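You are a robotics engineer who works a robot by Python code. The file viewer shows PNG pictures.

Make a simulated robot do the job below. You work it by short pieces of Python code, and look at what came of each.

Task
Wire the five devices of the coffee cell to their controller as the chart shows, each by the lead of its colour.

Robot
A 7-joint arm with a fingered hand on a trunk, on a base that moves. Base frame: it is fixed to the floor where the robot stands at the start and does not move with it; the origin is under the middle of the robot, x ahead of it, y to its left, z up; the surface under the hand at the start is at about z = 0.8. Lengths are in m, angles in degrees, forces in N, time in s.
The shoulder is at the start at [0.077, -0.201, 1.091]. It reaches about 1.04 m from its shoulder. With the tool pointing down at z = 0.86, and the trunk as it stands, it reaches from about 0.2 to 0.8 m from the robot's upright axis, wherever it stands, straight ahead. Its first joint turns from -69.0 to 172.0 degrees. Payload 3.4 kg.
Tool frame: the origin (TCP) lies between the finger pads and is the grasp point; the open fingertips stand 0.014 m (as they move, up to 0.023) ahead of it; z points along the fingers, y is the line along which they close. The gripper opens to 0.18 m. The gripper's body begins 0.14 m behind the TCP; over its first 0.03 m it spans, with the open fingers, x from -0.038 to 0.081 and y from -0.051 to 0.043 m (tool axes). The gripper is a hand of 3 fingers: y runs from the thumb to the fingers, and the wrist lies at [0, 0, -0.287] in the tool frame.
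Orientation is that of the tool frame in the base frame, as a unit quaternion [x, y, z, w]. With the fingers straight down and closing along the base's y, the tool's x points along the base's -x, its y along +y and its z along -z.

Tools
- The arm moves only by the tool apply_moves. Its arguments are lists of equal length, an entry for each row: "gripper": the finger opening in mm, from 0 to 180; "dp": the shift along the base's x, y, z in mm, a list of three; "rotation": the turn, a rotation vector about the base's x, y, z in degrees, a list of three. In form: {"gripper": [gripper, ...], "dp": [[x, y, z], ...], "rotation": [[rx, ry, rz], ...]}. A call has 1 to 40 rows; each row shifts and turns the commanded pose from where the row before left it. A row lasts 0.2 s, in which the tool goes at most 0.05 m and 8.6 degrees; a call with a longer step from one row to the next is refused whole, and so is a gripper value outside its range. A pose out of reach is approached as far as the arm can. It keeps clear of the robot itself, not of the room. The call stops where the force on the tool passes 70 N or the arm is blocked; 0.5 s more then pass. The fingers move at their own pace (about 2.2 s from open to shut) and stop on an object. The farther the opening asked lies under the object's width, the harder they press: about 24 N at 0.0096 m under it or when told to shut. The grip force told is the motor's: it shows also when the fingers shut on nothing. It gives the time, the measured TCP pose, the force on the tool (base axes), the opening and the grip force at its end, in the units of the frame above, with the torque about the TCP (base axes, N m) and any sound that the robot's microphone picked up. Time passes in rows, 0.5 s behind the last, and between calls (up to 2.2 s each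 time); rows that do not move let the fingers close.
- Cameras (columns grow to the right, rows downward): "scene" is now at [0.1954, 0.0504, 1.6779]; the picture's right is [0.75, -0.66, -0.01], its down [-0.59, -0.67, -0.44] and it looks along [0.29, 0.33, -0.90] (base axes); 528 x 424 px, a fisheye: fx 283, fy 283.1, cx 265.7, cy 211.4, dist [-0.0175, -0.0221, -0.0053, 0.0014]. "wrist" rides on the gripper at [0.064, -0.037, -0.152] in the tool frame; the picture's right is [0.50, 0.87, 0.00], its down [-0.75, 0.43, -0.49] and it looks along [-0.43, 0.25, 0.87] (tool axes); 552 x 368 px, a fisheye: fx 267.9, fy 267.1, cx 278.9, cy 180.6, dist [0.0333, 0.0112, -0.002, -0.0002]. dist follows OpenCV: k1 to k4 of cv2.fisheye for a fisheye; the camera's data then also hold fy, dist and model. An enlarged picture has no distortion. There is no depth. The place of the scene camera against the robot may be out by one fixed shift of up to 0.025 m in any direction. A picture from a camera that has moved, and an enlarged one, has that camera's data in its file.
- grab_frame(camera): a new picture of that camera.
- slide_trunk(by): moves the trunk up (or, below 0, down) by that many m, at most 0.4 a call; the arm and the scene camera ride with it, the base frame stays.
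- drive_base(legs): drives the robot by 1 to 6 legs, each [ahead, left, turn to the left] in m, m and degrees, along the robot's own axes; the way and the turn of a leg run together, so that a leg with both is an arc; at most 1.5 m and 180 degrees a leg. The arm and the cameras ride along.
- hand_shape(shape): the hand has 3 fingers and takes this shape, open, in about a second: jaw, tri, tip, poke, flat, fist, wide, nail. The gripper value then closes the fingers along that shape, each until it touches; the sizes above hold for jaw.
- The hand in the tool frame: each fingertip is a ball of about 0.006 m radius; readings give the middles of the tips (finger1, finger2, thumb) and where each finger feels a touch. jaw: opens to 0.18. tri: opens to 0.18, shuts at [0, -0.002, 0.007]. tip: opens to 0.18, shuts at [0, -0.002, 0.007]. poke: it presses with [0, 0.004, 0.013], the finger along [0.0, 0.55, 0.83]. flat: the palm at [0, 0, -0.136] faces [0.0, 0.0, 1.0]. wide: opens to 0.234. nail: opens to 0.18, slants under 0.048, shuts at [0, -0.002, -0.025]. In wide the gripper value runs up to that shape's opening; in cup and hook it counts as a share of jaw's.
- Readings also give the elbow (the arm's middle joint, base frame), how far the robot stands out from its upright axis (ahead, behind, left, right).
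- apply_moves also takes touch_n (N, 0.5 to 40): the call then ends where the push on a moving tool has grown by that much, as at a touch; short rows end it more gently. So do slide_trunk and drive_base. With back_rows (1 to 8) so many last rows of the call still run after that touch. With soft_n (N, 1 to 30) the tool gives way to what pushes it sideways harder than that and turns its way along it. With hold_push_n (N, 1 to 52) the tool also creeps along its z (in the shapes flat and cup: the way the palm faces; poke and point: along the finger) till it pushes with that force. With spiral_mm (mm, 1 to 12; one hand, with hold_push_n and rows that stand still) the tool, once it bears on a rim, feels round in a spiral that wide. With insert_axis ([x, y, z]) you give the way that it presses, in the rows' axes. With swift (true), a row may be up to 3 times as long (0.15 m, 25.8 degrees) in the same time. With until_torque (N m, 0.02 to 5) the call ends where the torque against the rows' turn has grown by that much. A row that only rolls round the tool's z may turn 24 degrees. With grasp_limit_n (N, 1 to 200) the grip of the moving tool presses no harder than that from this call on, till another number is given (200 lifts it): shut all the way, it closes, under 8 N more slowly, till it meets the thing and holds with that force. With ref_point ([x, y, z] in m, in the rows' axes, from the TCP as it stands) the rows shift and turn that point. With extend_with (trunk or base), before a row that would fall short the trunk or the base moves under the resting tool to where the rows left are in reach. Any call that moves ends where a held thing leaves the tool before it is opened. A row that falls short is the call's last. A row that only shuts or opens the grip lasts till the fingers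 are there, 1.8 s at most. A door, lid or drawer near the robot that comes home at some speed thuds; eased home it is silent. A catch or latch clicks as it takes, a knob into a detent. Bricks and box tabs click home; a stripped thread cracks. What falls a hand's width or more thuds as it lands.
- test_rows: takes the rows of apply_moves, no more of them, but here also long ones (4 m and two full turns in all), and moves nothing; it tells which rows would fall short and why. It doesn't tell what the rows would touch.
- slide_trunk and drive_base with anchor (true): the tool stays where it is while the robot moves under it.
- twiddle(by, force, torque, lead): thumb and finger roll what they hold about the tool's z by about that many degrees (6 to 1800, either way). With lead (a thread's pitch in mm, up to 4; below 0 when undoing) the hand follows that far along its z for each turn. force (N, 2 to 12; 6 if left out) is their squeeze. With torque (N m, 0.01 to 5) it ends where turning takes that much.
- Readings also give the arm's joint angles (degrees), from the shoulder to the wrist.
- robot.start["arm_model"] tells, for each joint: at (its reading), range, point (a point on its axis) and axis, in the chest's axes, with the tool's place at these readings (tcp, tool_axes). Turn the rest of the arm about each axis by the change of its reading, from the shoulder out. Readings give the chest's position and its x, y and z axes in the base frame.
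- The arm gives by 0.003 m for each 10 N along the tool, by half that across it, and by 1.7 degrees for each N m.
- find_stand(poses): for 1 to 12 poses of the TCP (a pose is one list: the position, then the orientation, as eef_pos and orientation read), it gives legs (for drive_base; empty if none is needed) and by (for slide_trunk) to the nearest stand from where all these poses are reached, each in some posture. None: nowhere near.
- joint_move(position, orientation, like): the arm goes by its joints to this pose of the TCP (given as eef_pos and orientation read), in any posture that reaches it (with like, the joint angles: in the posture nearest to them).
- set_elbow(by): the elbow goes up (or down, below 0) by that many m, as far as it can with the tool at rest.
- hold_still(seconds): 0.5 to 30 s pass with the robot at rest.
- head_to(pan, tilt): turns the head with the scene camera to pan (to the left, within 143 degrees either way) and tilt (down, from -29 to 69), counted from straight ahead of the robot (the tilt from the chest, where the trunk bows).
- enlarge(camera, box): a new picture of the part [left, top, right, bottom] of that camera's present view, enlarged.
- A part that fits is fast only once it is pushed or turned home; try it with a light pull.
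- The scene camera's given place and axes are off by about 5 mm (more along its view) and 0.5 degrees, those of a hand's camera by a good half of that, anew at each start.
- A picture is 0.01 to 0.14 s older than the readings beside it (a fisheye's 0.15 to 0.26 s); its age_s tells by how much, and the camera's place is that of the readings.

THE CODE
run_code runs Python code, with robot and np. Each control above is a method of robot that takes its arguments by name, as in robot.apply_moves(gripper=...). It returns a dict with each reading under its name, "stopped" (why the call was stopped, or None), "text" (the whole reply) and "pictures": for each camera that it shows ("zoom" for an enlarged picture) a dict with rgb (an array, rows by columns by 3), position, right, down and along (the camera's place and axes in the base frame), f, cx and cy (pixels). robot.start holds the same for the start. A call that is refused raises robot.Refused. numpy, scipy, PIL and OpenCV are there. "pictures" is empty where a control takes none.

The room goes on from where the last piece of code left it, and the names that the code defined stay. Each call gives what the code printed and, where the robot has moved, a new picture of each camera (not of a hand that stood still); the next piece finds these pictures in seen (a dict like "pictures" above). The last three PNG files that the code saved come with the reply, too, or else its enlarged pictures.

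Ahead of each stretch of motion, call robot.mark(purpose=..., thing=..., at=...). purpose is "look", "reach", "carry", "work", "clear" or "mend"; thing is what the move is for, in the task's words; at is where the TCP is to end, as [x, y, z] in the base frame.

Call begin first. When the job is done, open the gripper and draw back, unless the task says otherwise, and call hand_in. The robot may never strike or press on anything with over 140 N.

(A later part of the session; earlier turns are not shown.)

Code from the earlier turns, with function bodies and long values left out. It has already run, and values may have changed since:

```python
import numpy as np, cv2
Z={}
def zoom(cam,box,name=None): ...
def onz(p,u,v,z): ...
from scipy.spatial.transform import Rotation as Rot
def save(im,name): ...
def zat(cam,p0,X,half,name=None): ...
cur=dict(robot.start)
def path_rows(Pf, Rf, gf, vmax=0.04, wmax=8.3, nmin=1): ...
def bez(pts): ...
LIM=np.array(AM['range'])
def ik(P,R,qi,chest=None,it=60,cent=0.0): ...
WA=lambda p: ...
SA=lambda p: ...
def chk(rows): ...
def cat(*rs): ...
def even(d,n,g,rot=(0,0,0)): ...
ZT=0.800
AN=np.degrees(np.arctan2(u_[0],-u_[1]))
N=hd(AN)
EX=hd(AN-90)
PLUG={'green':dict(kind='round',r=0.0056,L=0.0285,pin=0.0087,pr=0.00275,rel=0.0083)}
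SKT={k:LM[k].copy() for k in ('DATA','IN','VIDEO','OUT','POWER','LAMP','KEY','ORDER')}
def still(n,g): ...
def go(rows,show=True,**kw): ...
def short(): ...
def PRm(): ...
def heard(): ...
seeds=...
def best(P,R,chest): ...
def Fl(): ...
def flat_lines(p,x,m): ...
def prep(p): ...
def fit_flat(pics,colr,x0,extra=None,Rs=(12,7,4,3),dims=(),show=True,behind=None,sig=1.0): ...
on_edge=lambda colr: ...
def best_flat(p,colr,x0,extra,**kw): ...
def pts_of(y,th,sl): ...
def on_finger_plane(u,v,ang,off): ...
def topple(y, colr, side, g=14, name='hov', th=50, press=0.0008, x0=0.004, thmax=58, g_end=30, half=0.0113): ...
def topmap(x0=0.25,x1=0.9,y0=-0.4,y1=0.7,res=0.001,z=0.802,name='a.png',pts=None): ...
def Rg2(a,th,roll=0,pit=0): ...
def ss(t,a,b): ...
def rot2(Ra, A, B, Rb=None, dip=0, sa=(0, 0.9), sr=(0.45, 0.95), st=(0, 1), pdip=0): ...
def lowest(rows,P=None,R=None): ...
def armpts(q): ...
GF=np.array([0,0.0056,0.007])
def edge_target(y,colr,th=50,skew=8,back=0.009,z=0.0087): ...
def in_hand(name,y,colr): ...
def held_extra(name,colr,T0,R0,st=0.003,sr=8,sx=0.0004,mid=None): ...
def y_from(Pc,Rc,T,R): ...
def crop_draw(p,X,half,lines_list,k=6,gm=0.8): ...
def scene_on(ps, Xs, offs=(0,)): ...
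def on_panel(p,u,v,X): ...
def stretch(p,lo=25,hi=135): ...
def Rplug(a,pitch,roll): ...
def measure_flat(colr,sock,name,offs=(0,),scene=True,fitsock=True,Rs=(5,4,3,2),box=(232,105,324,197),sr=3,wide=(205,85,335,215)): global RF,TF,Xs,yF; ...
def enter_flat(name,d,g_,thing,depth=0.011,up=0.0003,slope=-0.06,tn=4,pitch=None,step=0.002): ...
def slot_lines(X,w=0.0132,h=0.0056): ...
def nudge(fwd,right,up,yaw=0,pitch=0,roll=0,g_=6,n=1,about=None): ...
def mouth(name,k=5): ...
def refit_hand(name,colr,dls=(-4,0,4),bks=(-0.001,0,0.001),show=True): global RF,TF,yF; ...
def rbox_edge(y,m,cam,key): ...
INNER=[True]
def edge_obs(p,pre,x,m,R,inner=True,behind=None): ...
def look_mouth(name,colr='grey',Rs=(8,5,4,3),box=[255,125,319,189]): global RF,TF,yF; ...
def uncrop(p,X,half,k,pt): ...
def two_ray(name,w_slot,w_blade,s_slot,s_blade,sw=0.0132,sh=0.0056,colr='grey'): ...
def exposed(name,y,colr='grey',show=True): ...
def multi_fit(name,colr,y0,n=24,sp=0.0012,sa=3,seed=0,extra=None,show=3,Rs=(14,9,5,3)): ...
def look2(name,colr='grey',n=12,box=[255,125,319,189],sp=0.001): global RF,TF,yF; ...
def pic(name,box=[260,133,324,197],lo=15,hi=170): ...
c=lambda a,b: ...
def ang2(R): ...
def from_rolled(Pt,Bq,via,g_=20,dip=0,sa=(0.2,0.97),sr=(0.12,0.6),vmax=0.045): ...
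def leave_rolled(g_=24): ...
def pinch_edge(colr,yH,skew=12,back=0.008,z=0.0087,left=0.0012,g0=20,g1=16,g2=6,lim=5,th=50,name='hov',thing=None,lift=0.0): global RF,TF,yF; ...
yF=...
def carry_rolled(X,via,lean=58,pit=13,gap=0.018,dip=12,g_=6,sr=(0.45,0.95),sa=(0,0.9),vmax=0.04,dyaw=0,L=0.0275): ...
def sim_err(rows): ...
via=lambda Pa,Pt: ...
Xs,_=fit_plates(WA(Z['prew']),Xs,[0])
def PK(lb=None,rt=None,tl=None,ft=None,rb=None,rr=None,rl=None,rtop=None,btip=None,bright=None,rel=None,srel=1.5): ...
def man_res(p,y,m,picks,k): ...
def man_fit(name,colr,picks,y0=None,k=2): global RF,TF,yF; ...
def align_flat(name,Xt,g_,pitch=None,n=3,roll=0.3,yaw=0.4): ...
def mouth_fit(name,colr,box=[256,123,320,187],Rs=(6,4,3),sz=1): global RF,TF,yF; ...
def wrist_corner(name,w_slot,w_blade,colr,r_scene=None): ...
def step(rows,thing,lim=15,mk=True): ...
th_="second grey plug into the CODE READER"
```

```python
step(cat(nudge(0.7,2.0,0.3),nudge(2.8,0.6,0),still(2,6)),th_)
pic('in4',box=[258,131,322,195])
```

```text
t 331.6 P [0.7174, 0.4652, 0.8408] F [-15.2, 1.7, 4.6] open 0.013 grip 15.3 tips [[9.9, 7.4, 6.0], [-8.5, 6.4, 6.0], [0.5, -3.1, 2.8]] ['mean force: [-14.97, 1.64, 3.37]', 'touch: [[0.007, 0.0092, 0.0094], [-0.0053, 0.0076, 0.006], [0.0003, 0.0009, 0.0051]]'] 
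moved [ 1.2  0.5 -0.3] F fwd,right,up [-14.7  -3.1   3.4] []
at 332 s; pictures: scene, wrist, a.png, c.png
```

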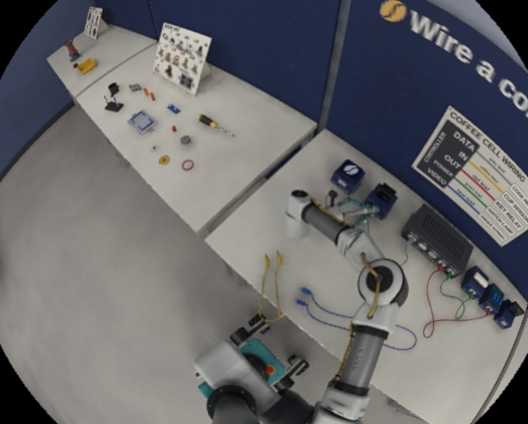

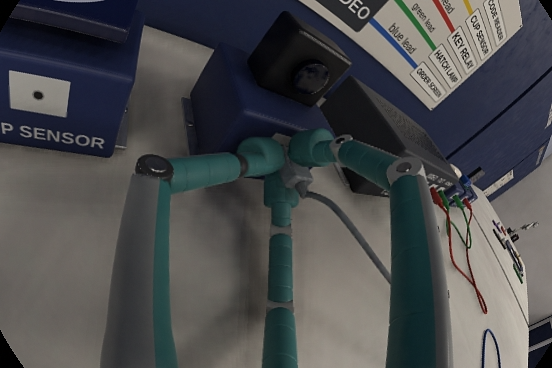

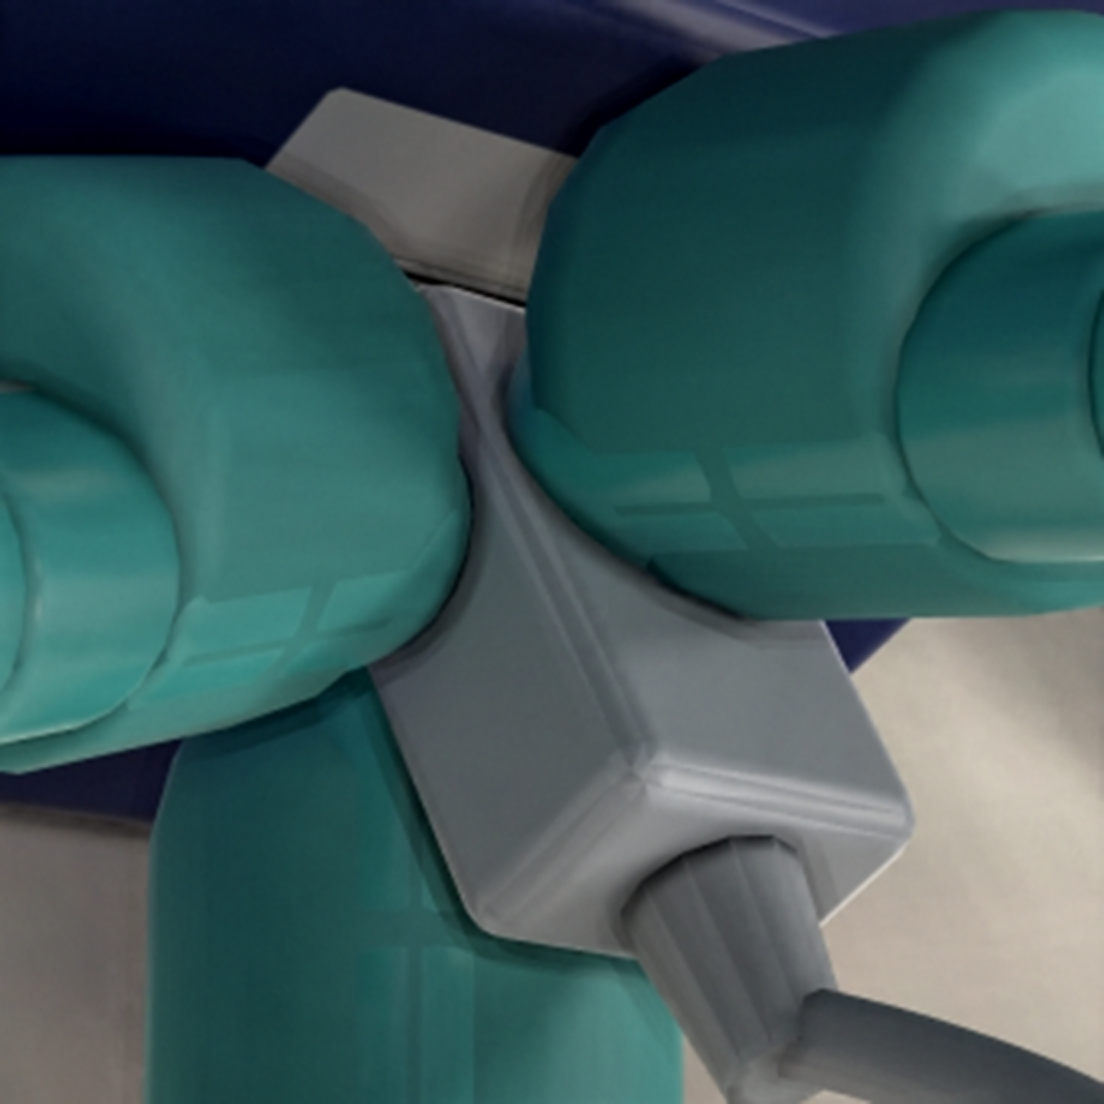

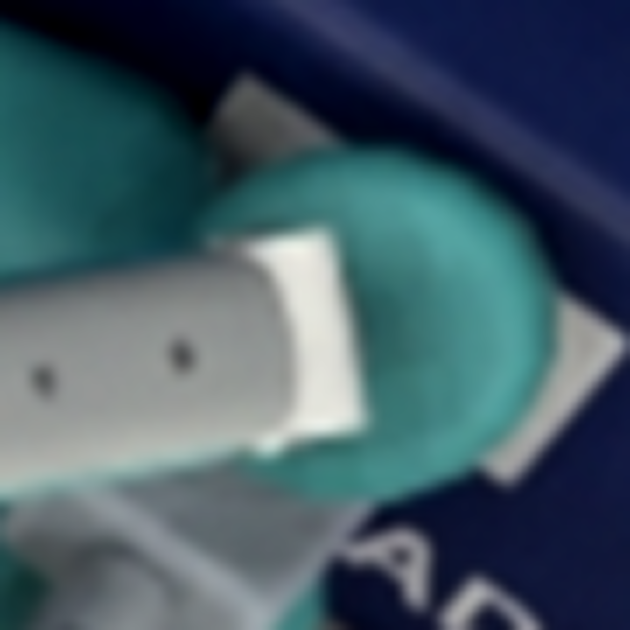

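```python
d=man_fit('in4','grey',PK(lb=[(369,668),(420,795),(472,915)],rt=[(823,622),(908,803)],tl=[(510,500),(628,738)],ft=[(448,287),(485,297),(523,308)],rb=[(500,937),(632,959)],rr=[(905,848),(823,922)],rl=[(627,785),(495,912)],rtop=[(668,775),(895,820)],rel=[(787,1082)],srel=6))
exposed('in4',yF);print(ang2(PRm()[1]),np.round(lowest(still(1,6))[-1].min()*1000,1),cur['moment'],cur['joint angles'])
```

```text
[ 0.7413  0.4559  0.8413  5.4637 -2.0084  1.2114] [ 0.2 -0.7  1.   1.4 -1.2 -1.5  1.  -0.6  0.1  0.3 -0.1 -0.6  0.3 -0.6 -0.1 -0.7  0.8  1.   0.1 -1.1]
lean 60.3 skew 12.0 roll skew 0.1 pinch from rear 16.0 off the axis 3.5 -1.9
to go: fwd,right,up [-4.82 -0.53  0.24] yaw err -0.3 pitch -2.0 roll 1.2
in4 blade top seen up to [4.1  4.25 4.2  8.35] pitch -2.0
(np.float64(5.779127148491602), np.float64(60.255034768326006), np.float64(-88.79352739007597), np.float64(14.008620434987048)) 2.1 [-0.07, -0.12, -0.11] [107.3, -22.2, -121.4, 68.3, -139.7, 99.4, 26.0]
at 332 s; pictures: a.png
```

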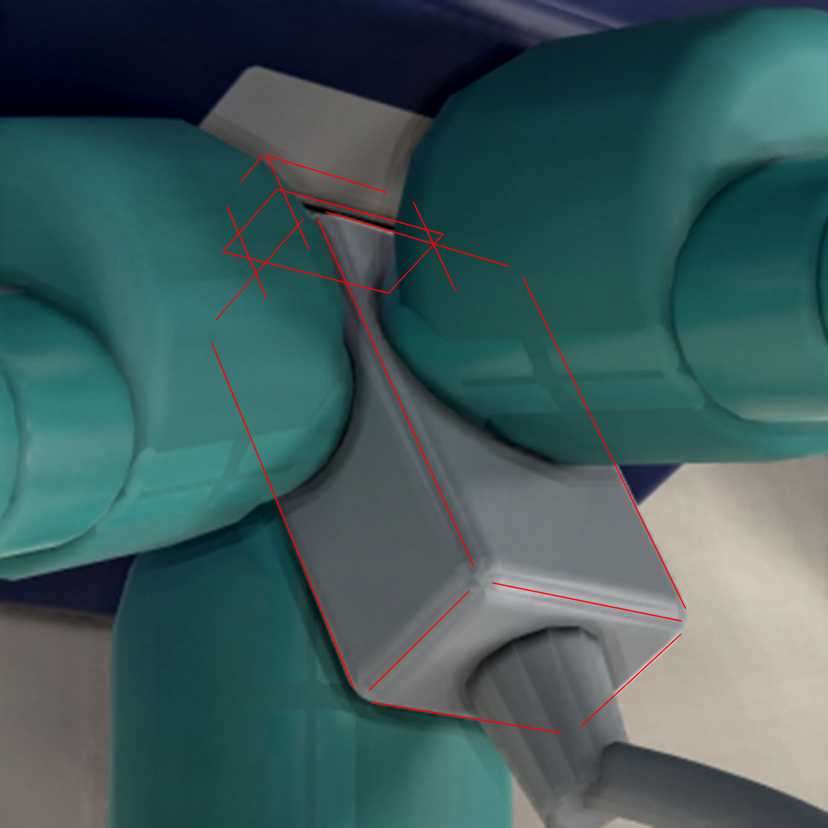

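```python
step(cat(nudge(3.0,-0.7,0.2),still(2,6)),th_)
pic('in5',box=[258,131,322,195])
```

```text
t 332.4 P [0.7208, 0.4653, 0.8415] F [-13.4, 1.9, 3.3] open 0.0117 grip 14.6 tips [[9.9, 7.4, 6.0], [-8.1, 7.0, 6.4], [-0.3, -4.8, 3.3]] ['mean force: [-12.9, 1.94, 3.28]', 'touch: [[0.0063, 0.0082, 0.0086], [-0.0057, 0.0071, 0.0058], [0.0001, 0.0001, 0.0052]]', 'heard: snap'] 
moved [ 3.6  0.  -0. ] F fwd,right,up [-12.6  -3.2   3.3] ['heard: snap']
at 332 s; pictures: scene, wrist, a.png, c.png
```

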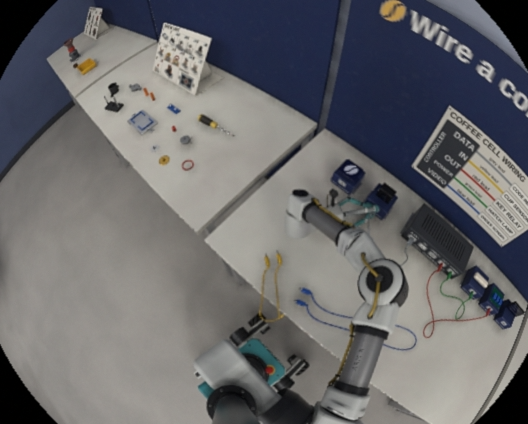

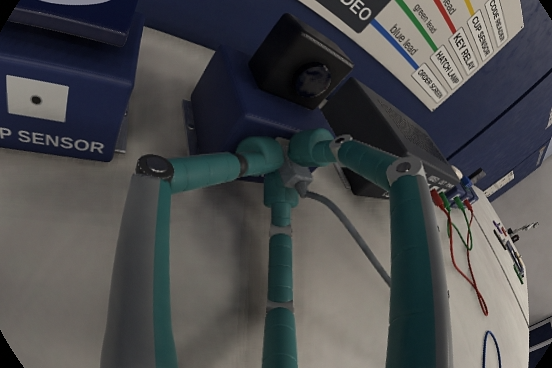

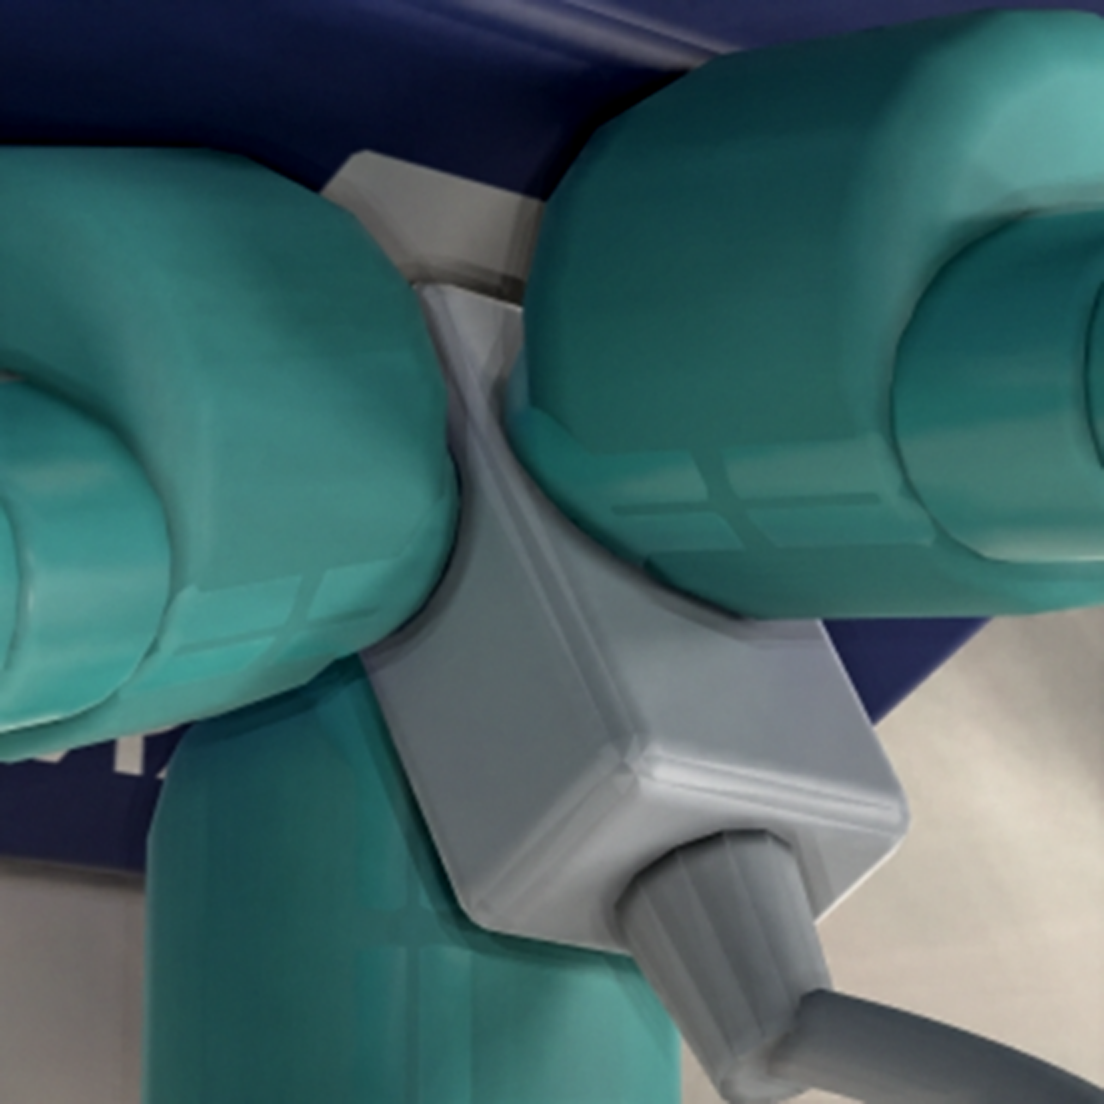

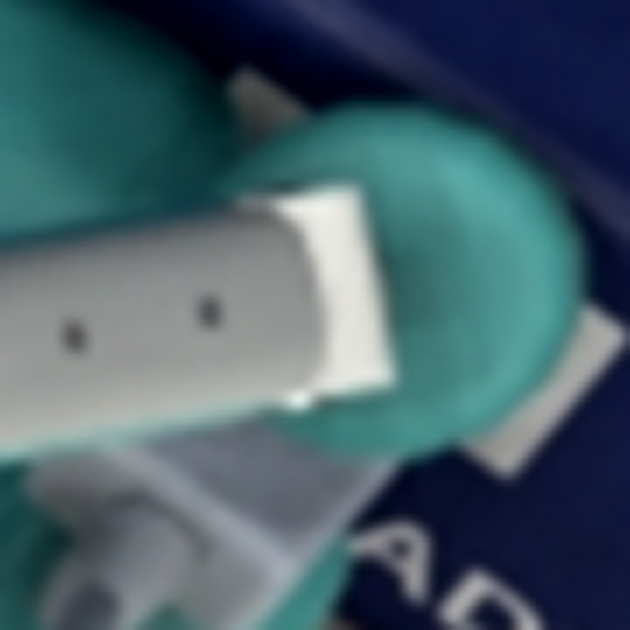

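```python
p=WA(Z['in5']);top=on_panel(p,*c(460,177),Xs);fr=on_panel(p,*c(480,296),Xs);print('plate seen above the plug',round(top[1]-fr[1],2),'(6.1 on the seated DATA plug)')
def pull_rolled(thing,f=3.5,k=1.75,g_=6):
    Pa=PRm()[0];F=Fl();robot.mark(purpose="work",thing="light pull on "+thing,at=list(Pa-N*0.003))
    go(cat(even(-N*(-F[0]+f)/k/1000+EX*F[1]/2500+[0,0,F[2]/4000],3,g_),still(2,g_)),False);short();print('F',np.round(Fl(),1),'tool moved',round((PRm()[0]-Pa)@N*1000,1),heard())
pull_rolled("the grey plug in the CODE READER")
pic('in6',box=[258,131,322,195])
p0=robot.grab_frame(camera='scene')['pictures']['scene'];pb=SA(zat('scene',p0,[0.34,0.42,0.81],30,'sB'))
save(crop_draw(pb,np.array([0.345,0.415,0.81]),110,[],k=4,gm=0.9)[0],'b.png')
TM=topmap(name='c.png')
```

```text
plate seen above the plug 5.81 (6.1 on the seated DATA plug)
 t 333.4 P [0.7193, 0.4636, 0.8415] F [2.0, 2.0, 2.2] open 0.0115 grip 13.9 tips [[9.5, 5.7, 5.7], [-9.1, 5.0, 6.3], [-0.3, -6.1, 5.4]] ['mean force: [1.09, 2.0, 1.13]', 'touch: [[0.0065, 0.007, 0.0075], [-0.0056, 0.0051, 0.0062], [0.0, -0.002, 0.0068]]'] 
F [ 1.3 -1.9  1.1] tool moved -2.0 []
at 333 s; pictures: scene, wrist, a.png, b.png, c.png
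```

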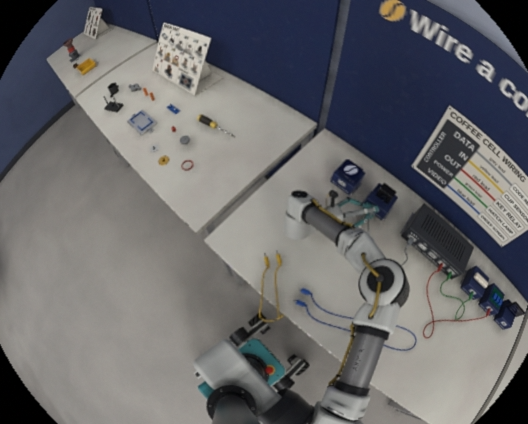

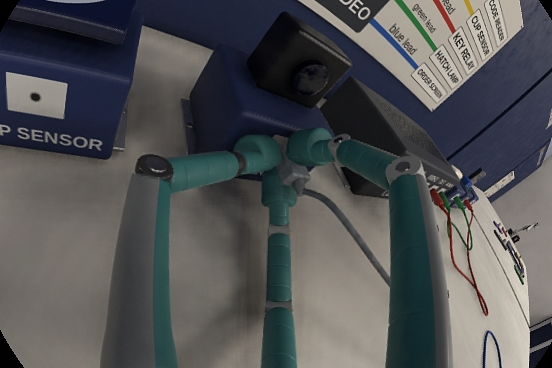

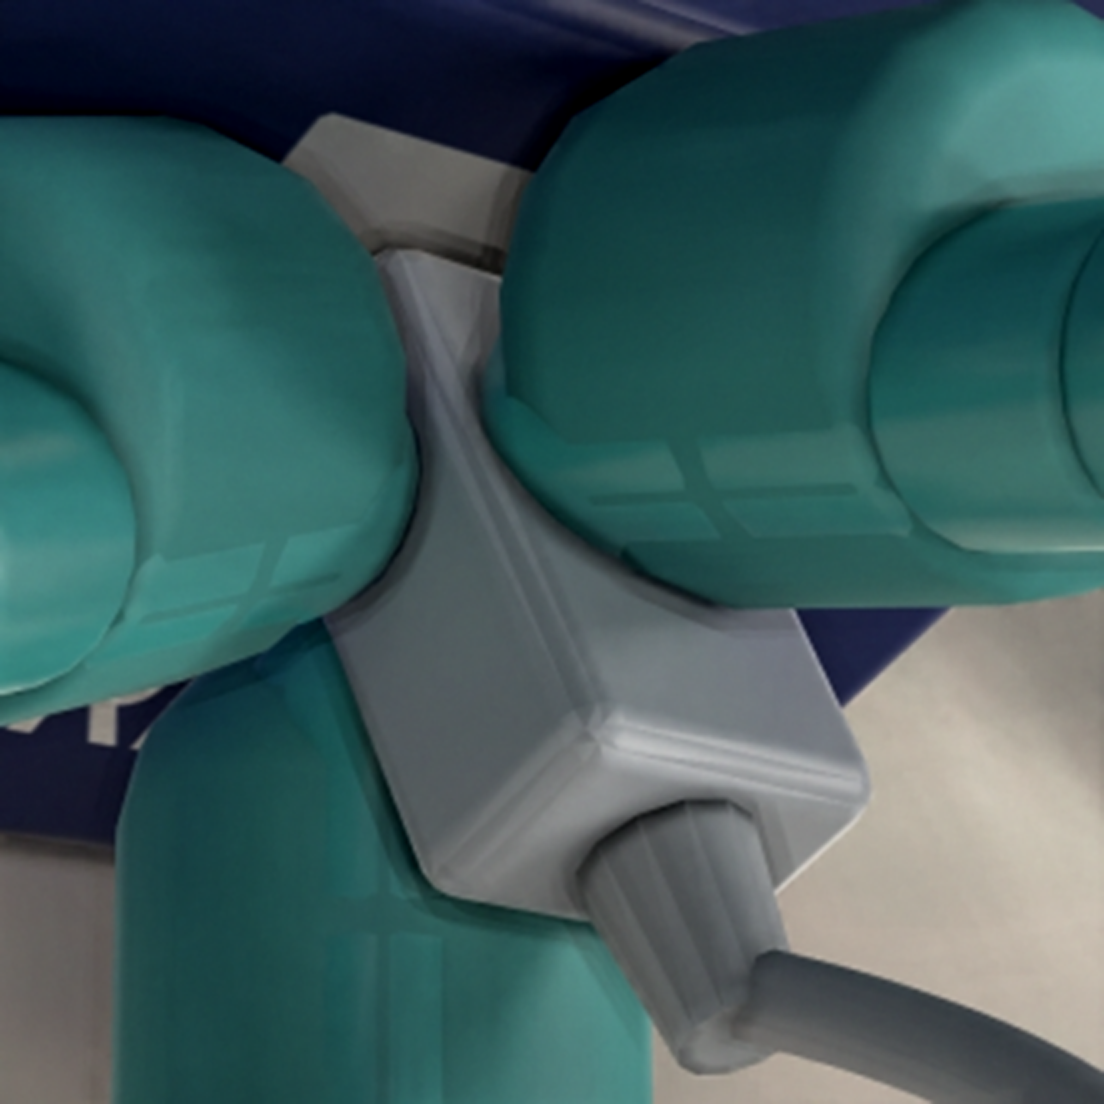

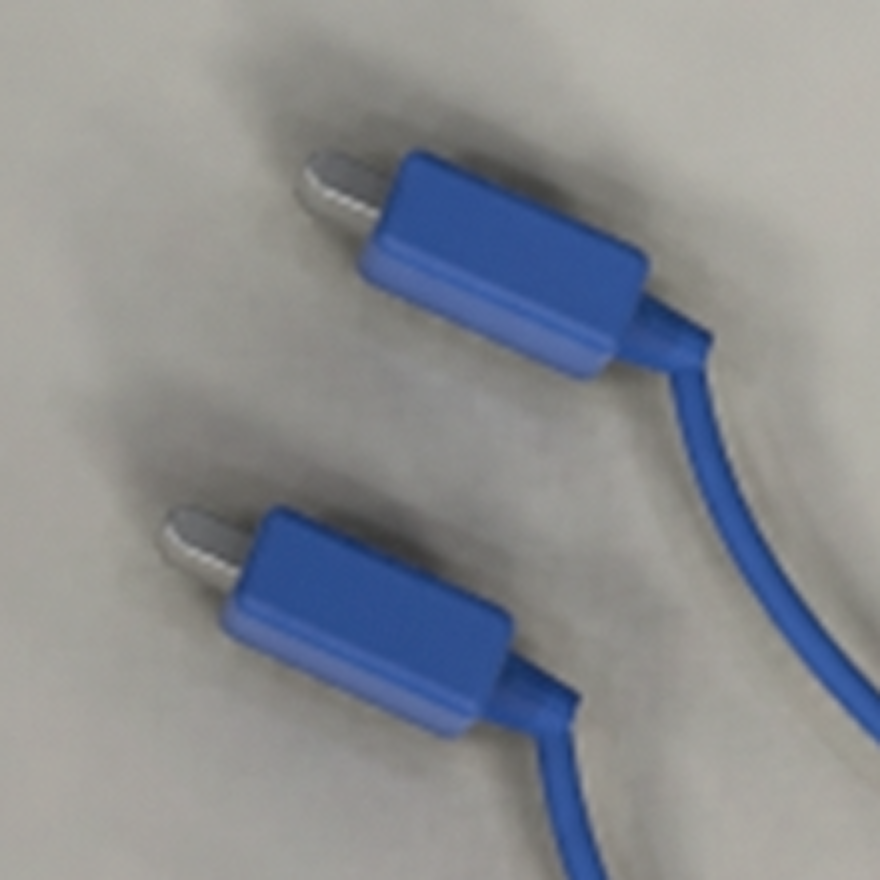

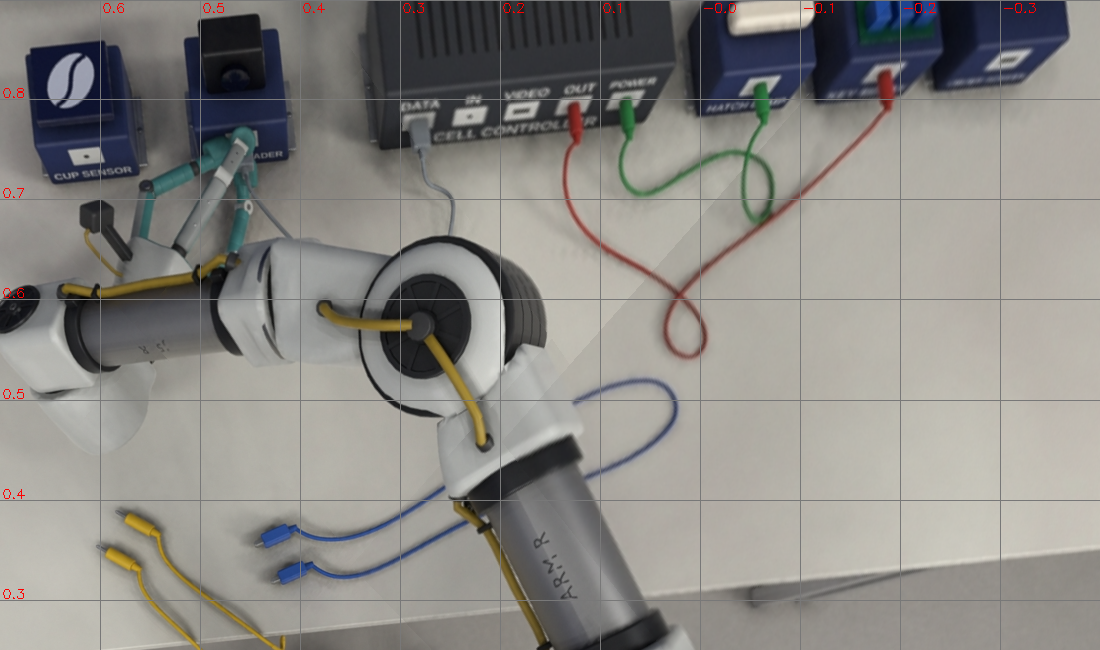

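```python
INNER[0]=True
PLUG['blue'].update(w=0.019,h=0.0112,L=0.0275,pin=0.009,pw=0.014,ph=0.0045,rel=0.0091,bev=0.0009)
ctr=np.array([0.345,0.415,0.81]);YB=[]
for tp in ((310,185),(172,540)):
    y0=np.r_[onz(pb,*uncrop(pb,ctr,110,4,tp),0.8095),105,0,90]
    yb,ims,sc=best_flat(pb,'blue',y0,on_edge('blue'),heads=range(-9,10,3),span=10)
    yd,ims,sc=fit_flat([pb],'blue',yb,lambda v,u:[(v[2]-ZT-0.0095)/0.001,v[4]/0.3,(v[5]-90)/0.5],Rs=(3,2),dims=('L','w','h','pin'));YB.append(yb)
save(crop_draw(pb,ctr,110,[(flat_lines(pb,YB[0],PLUG['blue'])+flat_lines(pb,YB[1],PLUG['blue']),(255,0,0))],k=4,gm=0.9)[1],'a.png')
Pt,Rt=edge_target(YB[0],'blue',skew=10,z=0.0105+0.022)
via=lambda Pa,Pt:[Pa-N*0.04-EX*0.06+[0,0,0.0],Pa-N*0.15-EX*0.04+[0,0,0.08],Pt+[0.08,0.0,0.09],Pt+[0,0,0.04]]
for dip in (0,-10,10,20):
    rows=from_rolled(Pt,(YB[0][3]+10,50,0,0),via,dip=dip,sa=(0.2,0.97),sr=(0.1,0.7));ok=chk(rows);E_=sim_err(rows);print(dip,E_[:,0].max(),E_[:,1:].min(0),E_[:,1:].max(0),E_[-1,1:])
print(best(Pt,Rt,None))
```

```text
flat fit [  0.3539   0.4451   0.8096 112.5715  -0.0562  90.1911] 
 sd [0.0003 0.0002 0.001  0.5556 0.2939 0.4295] n [95] score 78 extra [ 0.1 -0.2  0.4]
flat fit [  0.3542   0.4444   0.8095 112.7238  -0.0244  89.9386   0.0274   0.0173   0.0121   0.0084] 
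 sd [0.0004 0.0006 0.001  0.5288 0.2978 0.4709 0.0004 0.0018 0.0004 0.0007] n [90] score 81 extra [-0.  -0.1 -0.1]
flat fit [  0.3167   0.4284   0.8096 114.1221  -0.058   90.2741] 
 sd [0.0002 0.0002 0.001  0.5304 0.2942 0.4187] n [91] score 71 extra [ 0.1 -0.2  0.5]
flat fit [  0.3171   0.4279   0.8095 114.2136  -0.0204  89.7555   0.0273   0.0182   0.0119   0.0085] 
 sd [0.0003 0.0005 0.001  0.4855 0.2978 0.4624 0.0004 0.002  0.0003 0.0006] n [76] score 70 extra [-0.  -0.1 -0.5]
26 rows: every row is in reach
0 0 [  91  -23 -124   69 -141   14  -72] [125  50 -97 137 -52 106  72] [ 91  43 -97 112 -54  55 -72]
26 rows: every row is in reach
-10 0 [ 107  -21 -146   69 -156  -41   24] [ 144   45 -108  142 -124  102   81] [ 143   10 -146  115 -152  -40   54]
26 rows: every row is in reach
10 22 [  87  -23 -121   65 -141   36  -70] [124  47 -92 131 -56 112  64] [ 87  43 -92 111 -57  58 -70]
26 rows: would fall short: row 5, 6 (row 5: joint 2, 6 at its end (1 is at the shoulder); short by 0.006 m and 1.0 degrees; another posture of the arm reaches the last pose; with extend_with the robot looks for a place from which the rows are in reach)
20 59 [  83  -23 -121   56 -147   50  -68] [123  44 -87 126 -60 115  58] [ 83  42 -87 111 -60  61 -68]
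(np.float64(32.745172392797116), array([ 89.5883,  42.5321, -94.627 , 111.2548, -54.9324,  56.5054, -70.9729]))
at 333 s; pictures: scene, wrist, a.png
```

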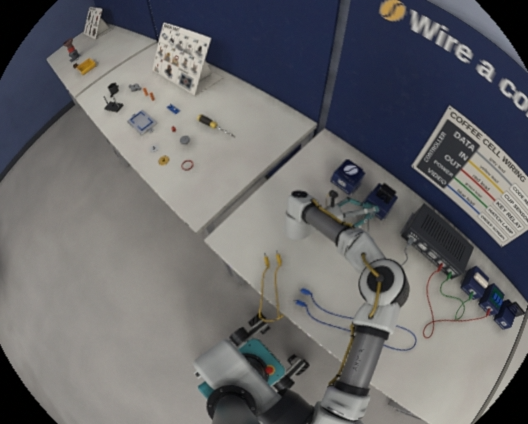

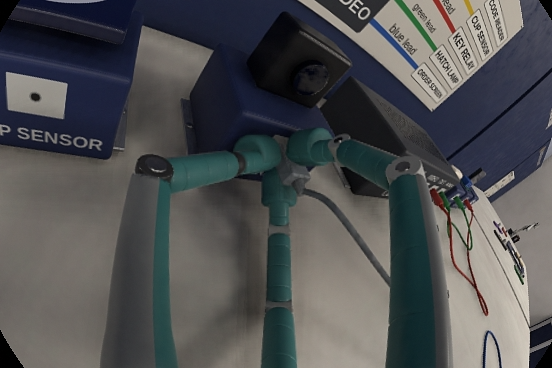

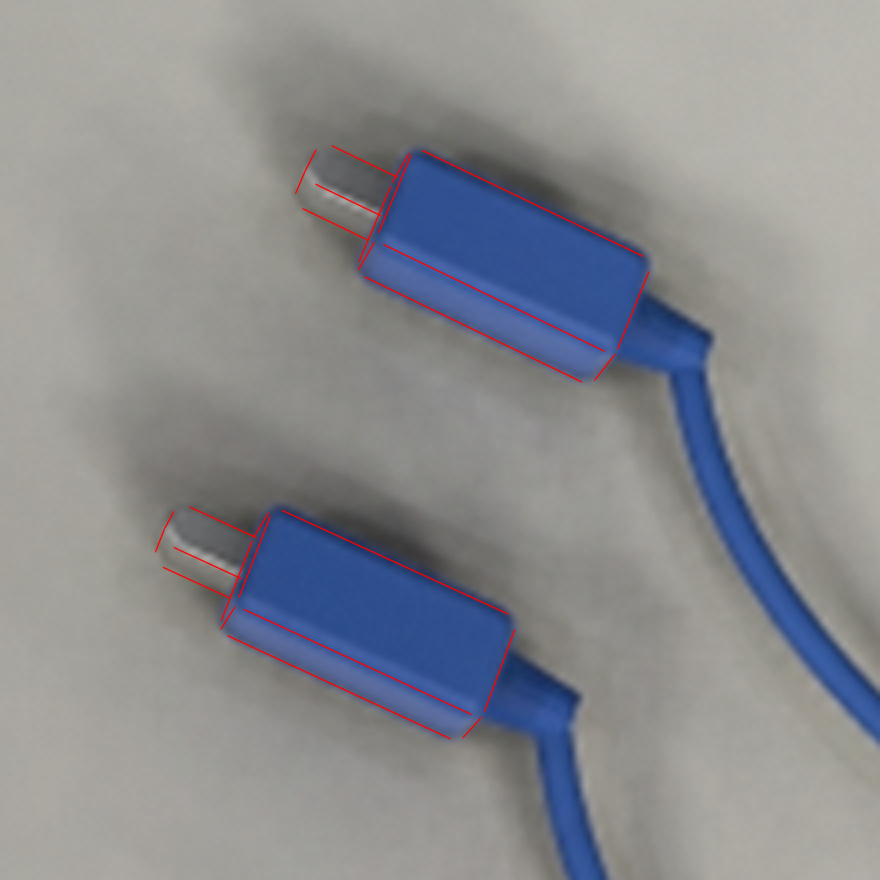

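```python
PLUG['blue'].update(h=0.0117,w=0.0185,pin=0.0088,L=0.0274)
Pt,Rt=edge_target(YB[0],'blue',skew=10,z=0.0105+0.022)
rowsB=from_rolled(Pt,(YB[0][3]+10,50,0,0),via,g_=19,dip=2,sa=(0.2,0.97),sr=(0.1,0.7));ok=chk(rowsB);E_=sim_err(rowsB);print(E_[::2]);print(np.round(lowest(rowsB).min(1)*1000))
def sim_from(rows,P,R,q):
    o=[];q=np.array(q,float)
    for d,r_ in zip(rows['dp'],rows['rotation']):
        P=P+np.array(d)/1000;R=Rot.from_rotvec(np.radians(r_))*R;q,e=ik(P,R,q,None,it=20,cent=0.05);o.append((round(e*1000),*np.round(q).astype(int)))
    return np.array(o)
Pa,Ra=edge_target(YB[0],'blue',skew=10,z=0.0105);Bq=(AN,60,-90,13);Pe=SKT['ORDER']-N*0.0455+[0,0,0.006]-Rg2(*Bq).apply(GF)
viaO=lambda Pa,Pt:[Pa+[0.02,0,0.12],np.array([0.55,0.1,1.0]),Pt-N*0.2+[0,-0.02,0.10],Pt-N*0.07+[0,-0.005,0.015]]
rr=path_rows(bez([Pa,*viaO(Pa,Pe),Pe]),rot2(Ra,(YB[0][3]+10,50,0,0),Bq,dip=0,sr=(0.5,0.97),sa=(0,0.8)),lambda s:6,0.04)
print(len(rr['dp']));print(sim_from(rr,Pa,Ra,E_[-1,1:])[::3])
```

```text
26 rows: every row is in reach
[[   0  107  -21 -121   69 -141   99   26]
 [   0  107  -22 -119   69 -139  100   24]
 [   3  108  -23 -115   72 -136  106   29]
 [   0  115  -18 -111   87 -130  105   47]
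 [   0  122  -10 -109  105 -128   97   62]
 [   0  125    1 -107  121 -131   87   70]
 [   0  124   15 -105  132 -134   73   69]
 [   0  121   31 -104  136 -132   52   57]
 [   0  123   42 -112  131 -111   27   29]
 [   0  112   49 -112  125  -68   26  -30]
 [   0  100   49 -102  120  -57   40  -54]
 [   0   95   45  -99  114  -53   51  -68]
 [   0   92   43  -97  112  -53   55  -72]]
[ 2.  7.  7. 12. 21. 31. 42. 50. 57. 63. 69. 74. 78. 80. 82. 82. 82. 80. 76. 70. 62. 52. 42. 33. 25. 25.]
30
[[   0   90   43  -97  111  -55   54  -72]
 [   0   92   55  -92  117  -54   53  -63]
 [   0   92   73  -87  120  -50   54  -62]
 [   0   91   88  -85  117  -46   54  -63]
 [   0   89   97  -84  112  -43   51  -65]
 [   0   87  102  -85  106  -42   44  -65]
 [   0   81  104  -81  104  -62   26  -54]
 [   0   73   99  -69  106 -121   28   -9]
 [   0   74   89  -71  106 -159   42    5]
 [  99   61   80  -61  101 -164   44   -3]]
at 333 s; pictures: scene, wrist
```

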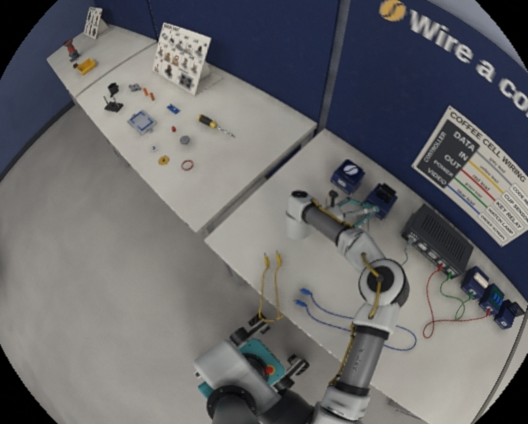

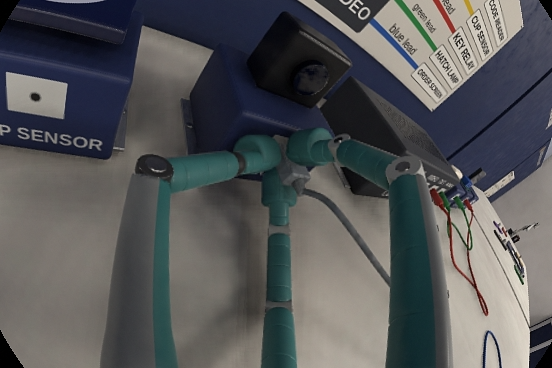

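```python
Rf=Rg2(AN,60,-90,14.5);Pf=SKT['ORDER']-N*0.014-Rf.apply(GF)
for sd in seeds:
    q,e=ik(Pf,Rf,sd,None,it=80,cent=0.08)
    if e<1e-3: print(np.round(q),round(np.min(np.minimum(q-LIM[:,0],LIM[:,1]-q))))
for q0_ in (E_[-1,1:],[143,10,-146,115,-152,-40,54]):
  for dip in (-15,0,15,30):
    for sa,sr in (((0,0.5),(0.4,0.97)),((0,0.8),(0.5,0.97)),((0,0.8),(0.15,0.7))):
        rr=path_rows(bez([Pa,*viaO(Pa,Pe),Pe]),rot2(Ra,(YB[0][3]+10,50,0,0),Bq,dip=dip,sr=sr,sa=sa),lambda s:6,0.04)
        o=sim_from(rr,Pa,Ra,q0_);print(dip,sa,sr,len(o),'err',o[:,0].max(),'step',np.abs(np.diff(o[:,1:],axis=0)).max(),'q5 min',o[:,5].min(),'end',o[-1,1:])
```

```text
[  90.   71. -114.   85.  -23.  -42. -149.] 23
[ 27.  38.  -6.  87. -12. -36. 134.] 38
[  89.   71. -113.   85.  -23.  -42. -149.] 23
[  85.   72. -108.   85.  -23.  -41. -151.] 21
-15 (0, 0.5) (0.4, 0.97) 30 err 119 step 35 q5 min -164 end [  62   76  -62   97 -164   43   -6]
-15 (0, 0.8) (0.5, 0.97) 30 err 0 step 8 q5 min -54 end [  76   76  -98   90  -26  -43 -151]
-15 (0, 0.8) (0.15, 0.7) 26 err 0 step 13 q5 min -54 end [  84   76 -107   90  -26  -43 -148]
0 (0, 0.5) (0.4, 0.97) 29 err 121 step 9 q5 min -164 end [  63   76  -63   97 -164   43   -6]
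0 (0, 0.8) (0.5, 0.97) 30 err 113 step 22 q5 min -164 end [  42   73  -37   96 -164   42  -15]
0 (0, 0.8) (0.15, 0.7) 26 err 132 step 34 q5 min -164 end [  93   76  -99   98 -164   46    5]
15 (0, 0.5) (0.4, 0.97) 30 err 125 step 10 q5 min -164 end [  75   77  -77   97 -164   44   -1]
15 (0, 0.8) (0.5, 0.97) 30 err 124 step 13 q5 min -164 end [  69   77  -71   97 -164   44   -3]
15 (0, 0.8) (0.15, 0.7) 26 err 128 step 12 q5 min -164 end [  85   77  -89   98 -164   45    2]
30 (0, 0.5) (0.4, 0.97) 31 err 129 step 12 q5 min -164 end [  90   77  -95   98 -164   46    4]
30 (0, 0.8) (0.5, 0.97) 30 err 128 step 12 q5 min -164 end [  84   77  -89   98 -164   45    2]
30 (0, 0.8) (0.15, 0.7) 26 err 134 step 13 q5 min -164 end [ 107   75 -116   98 -164   47   11]
-15 (0, 0.5) (0.4, 0.97) 30 err 253 step 48 q5 min -164 end [  74   77  -76   97 -164   44   -2]
-15 (0, 0.8) (0.5, 0.97) 30 err 317 step 48 q5 min -164 end [  33   70  -24   96 -164   40  -23]
-15 (0, 0.8) (0.15, 0.7) 26 err 363 step 80 q5 min -164 end [  93   76  -99   98 -164   46    5]
0 (0, 0.5) (0.4, 0.97) 29 err 740 step 40 q5 min -164 end [  93   76  -99   98 -164   46    5]
0 (0, 0.8) (0.5, 0.97) 30 err 444 step 83 q5 min -164 end [  21   39   17   92 -164   36  -78]
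0 (0, 0.8) (0.15, 0.7) 26 err 558 step 88 q5 min -164 end [  91   76  -97   98 -164   46    4]
15 (0, 0.5) (0.4, 0.97) 30 err 690 step 102 q5 min -164 end [ -50  147   -6   99 -164   61   76]
15 (0, 0.8) (0.5, 0.97) 30 err 590 step 103 q5 min -164 end [ -50  147   -6   99 -164   61   75]
15 (0, 0.8) (0.15, 0.7) 26 err 357 step 85 q5 min -164 end [  95   76 -101   98 -164   46    6]
30 (0, 0.5) (0.4, 0.97) 31 err 912 step 91 q5 min -164 end [ 111   74 -122   98 -164   48   13]
30 (0, 0.8) (0.5, 0.97) 30 err 890 step 175 q5 min -164 end [ -50  147   -6   99 -164   61   76]
30 (0, 0.8) (0.15, 0.7) 26 err 310 step 53 q5 min -164 end [ 113   73 -125   98 -164   48   14]
at 333 s; pictures: none, as the robot has not moved
```

```python
robot.mark(purpose="reach",thing="first blue plug (after letting go of the grey one)",at=list(Pt))
go(rowsB,False);short();print(cur['joint angles'],heard())
Z['hov']=zoom('wrist',[240,115,350,225]);INNER[0]=True
yH,ims,sc=best_flat(WA(Z['hov']),'blue',YB[0],on_edge('blue'),heads=range(-6,7,3),span=70)
yd,ims,sc=fit_flat([WA(Z['hov'])],'blue',yH,lambda v,u:[(v[2]-ZT-0.0092)/0.0007,v[4]/0.3,(v[5]-90)/0.5],Rs=(7,4,3),dims=('L','w','h','pin','pw','ph'));save(ims[0],'a.png')
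save(cv2.resize(Z['hov']['rgb'],None,fx=2,fy=2,interpolation=cv2.INTER_CUBIC),'c.png')
TM=topmap(name='b.png')
```

```text
t 339.5 P [0.3651, 0.4176, 0.8409] F [1.0, 0.5, 0.5] open 0.0186 grip 0.0 tips [[13.1, 7.7, 7.0], [-13.5, 8.1, 6.9], [0.8, -15.8, 6.7]] [] 
[92.7, 42.0, -97.6, 112.3, -53.7, 54.5, -70.7] []
flat fit [  0.3544   0.4419   0.8099 114.5198  -0.2319  89.3239] 
 sd [0.0004 0.0002 0.0005 0.2557 0.277  0.4246] n [145] score 119 extra [ 0.7 -0.8 -1.4]
flat fit [  0.354    0.4422   0.8092 114.2593   0.032   89.9057   0.0274   0.0181   0.0124   0.0085   0.0137   0.004 ] 
 sd [0.0006 0.0004 0.0007 0.4371 0.2897 0.4507 0.0002 0.0005 0.0002 0.0003 0.0008 0.0002] n [164] score 159 extra [ 0.   0.1 -0.2]
at 340 s; pictures: scene, wrist, a.png, c.png, b.png
```

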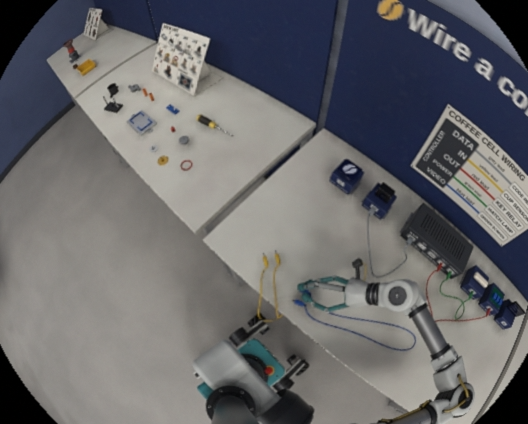

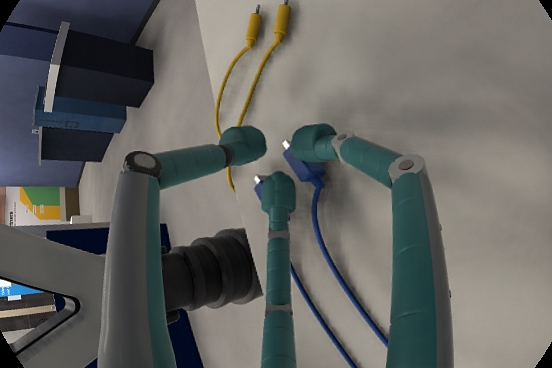

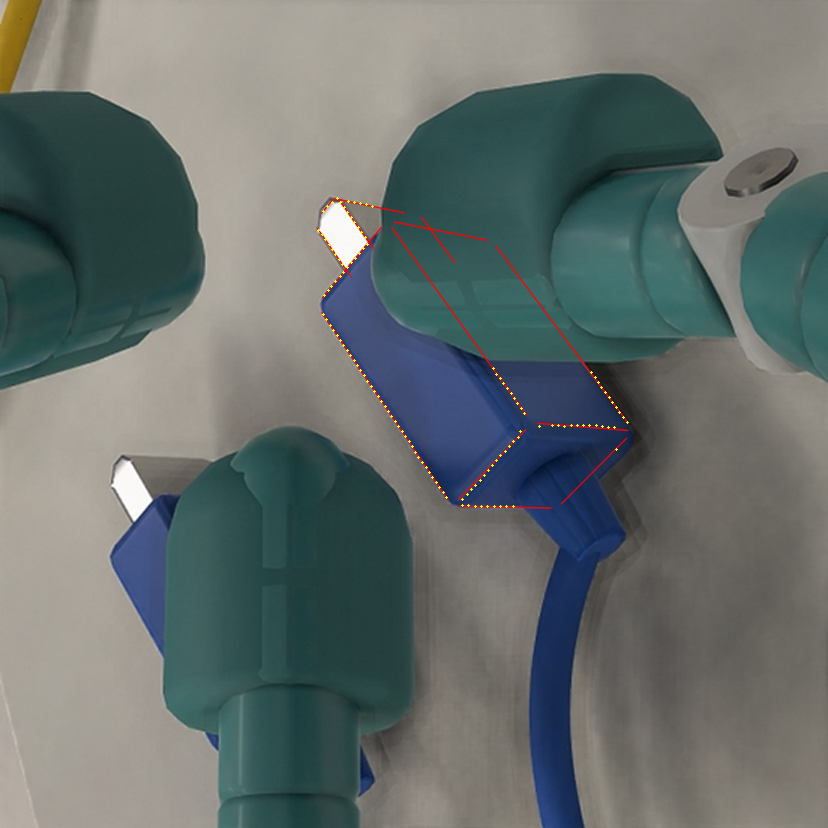

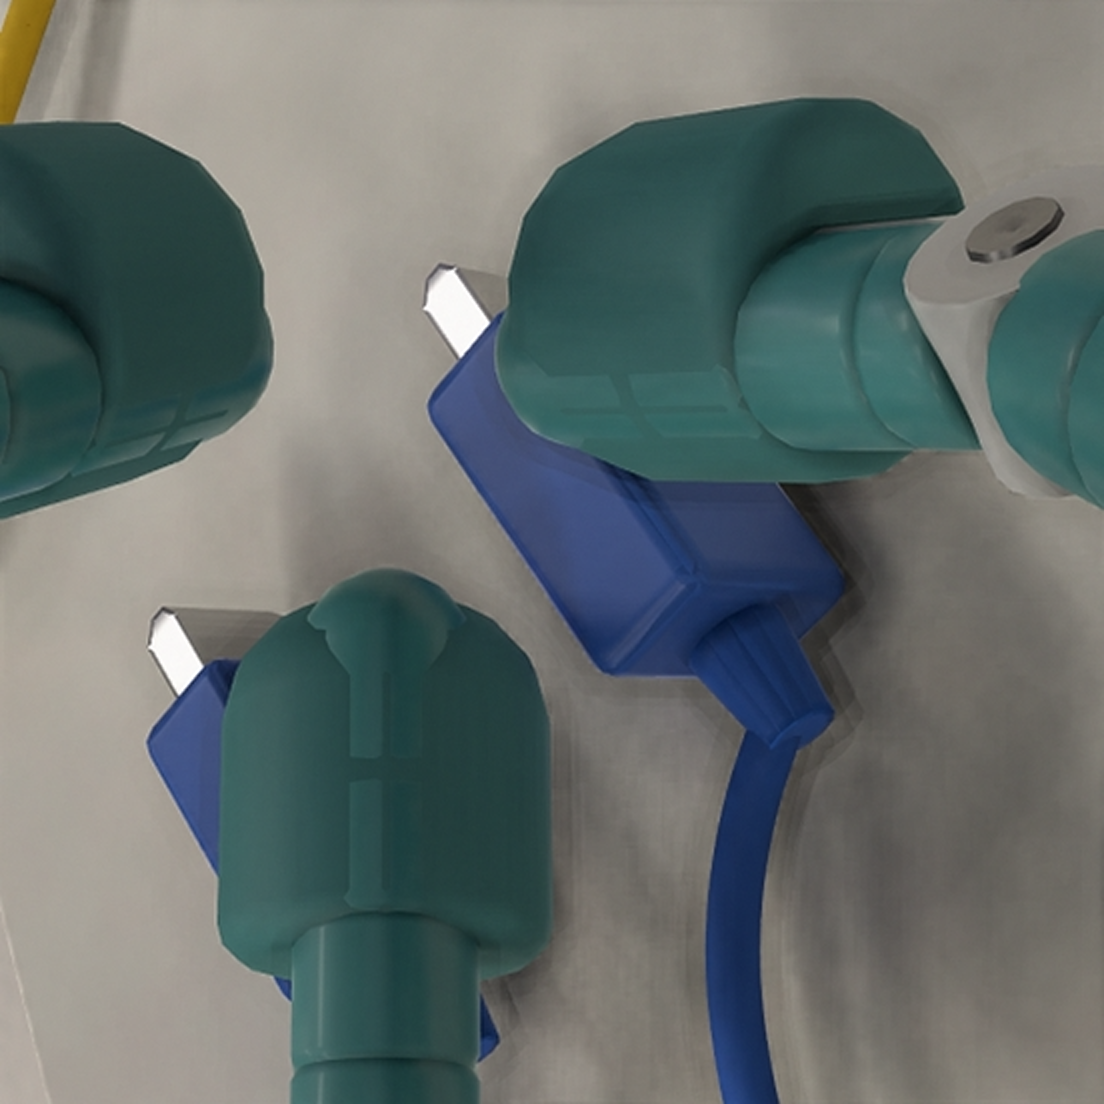

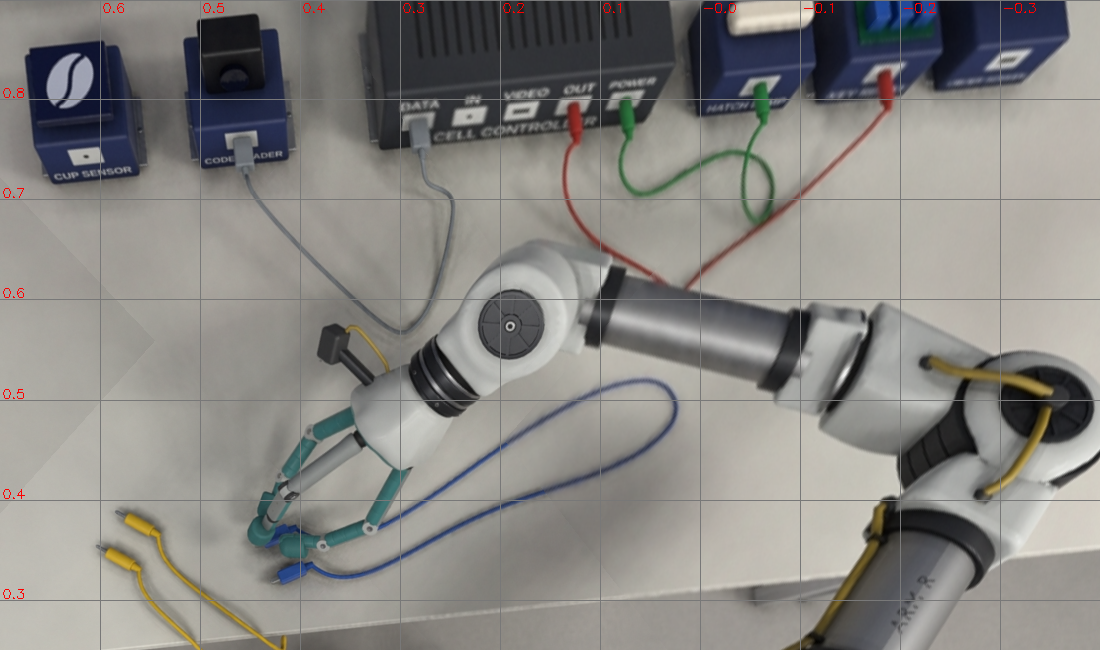

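```python
PLUG['blue'].update(w=0.0183,h=0.0123,pin=0.0086,pw=0.0139,ph=0.0042,L=0.0274)
yH=yd[:6].copy()
pinch_edge('blue',yH,skew=12,back=0.008,z=0.0095,g0=19,g1=16,g2=6,thing="first blue plug")
```

```text
shift [ -0.2  -1.2 -23.4] turn [-0.1 -0.1  3.7]
 t 341.6 P [0.3634, 0.4145, 0.8196] F [0.3, 0.5, 3.0] open 0.0162 grip 5.0 tips [[11.3, 6.8, 7.6], [-9.8, 5.2, 6.1], [0.3, -12.5, 6.2]] ['mean force: [0.37, 0.2, 2.8]', 'touch: [[0.0068, 0.0053, 0.0068], [-0.0063, 0.0049, 0.006], [0.0007, -0.0093, 0.0094]]'] 
82 [  0.3539   0.4426   0.8106 115.9177  -1.4738  88.9713]
78 [  0.3527   0.4432   0.8087 111.9844   1.7776  90.3092]
77 [  0.3521   0.4429   0.8079 114.5058   1.2493  88.8358]
lean 51.6 skew 10.2 roll skew -1.1 pinch from rear 9.2 off the axis -1.4 -2.5
at 342 s; pictures: scene, wrist, a.png
```

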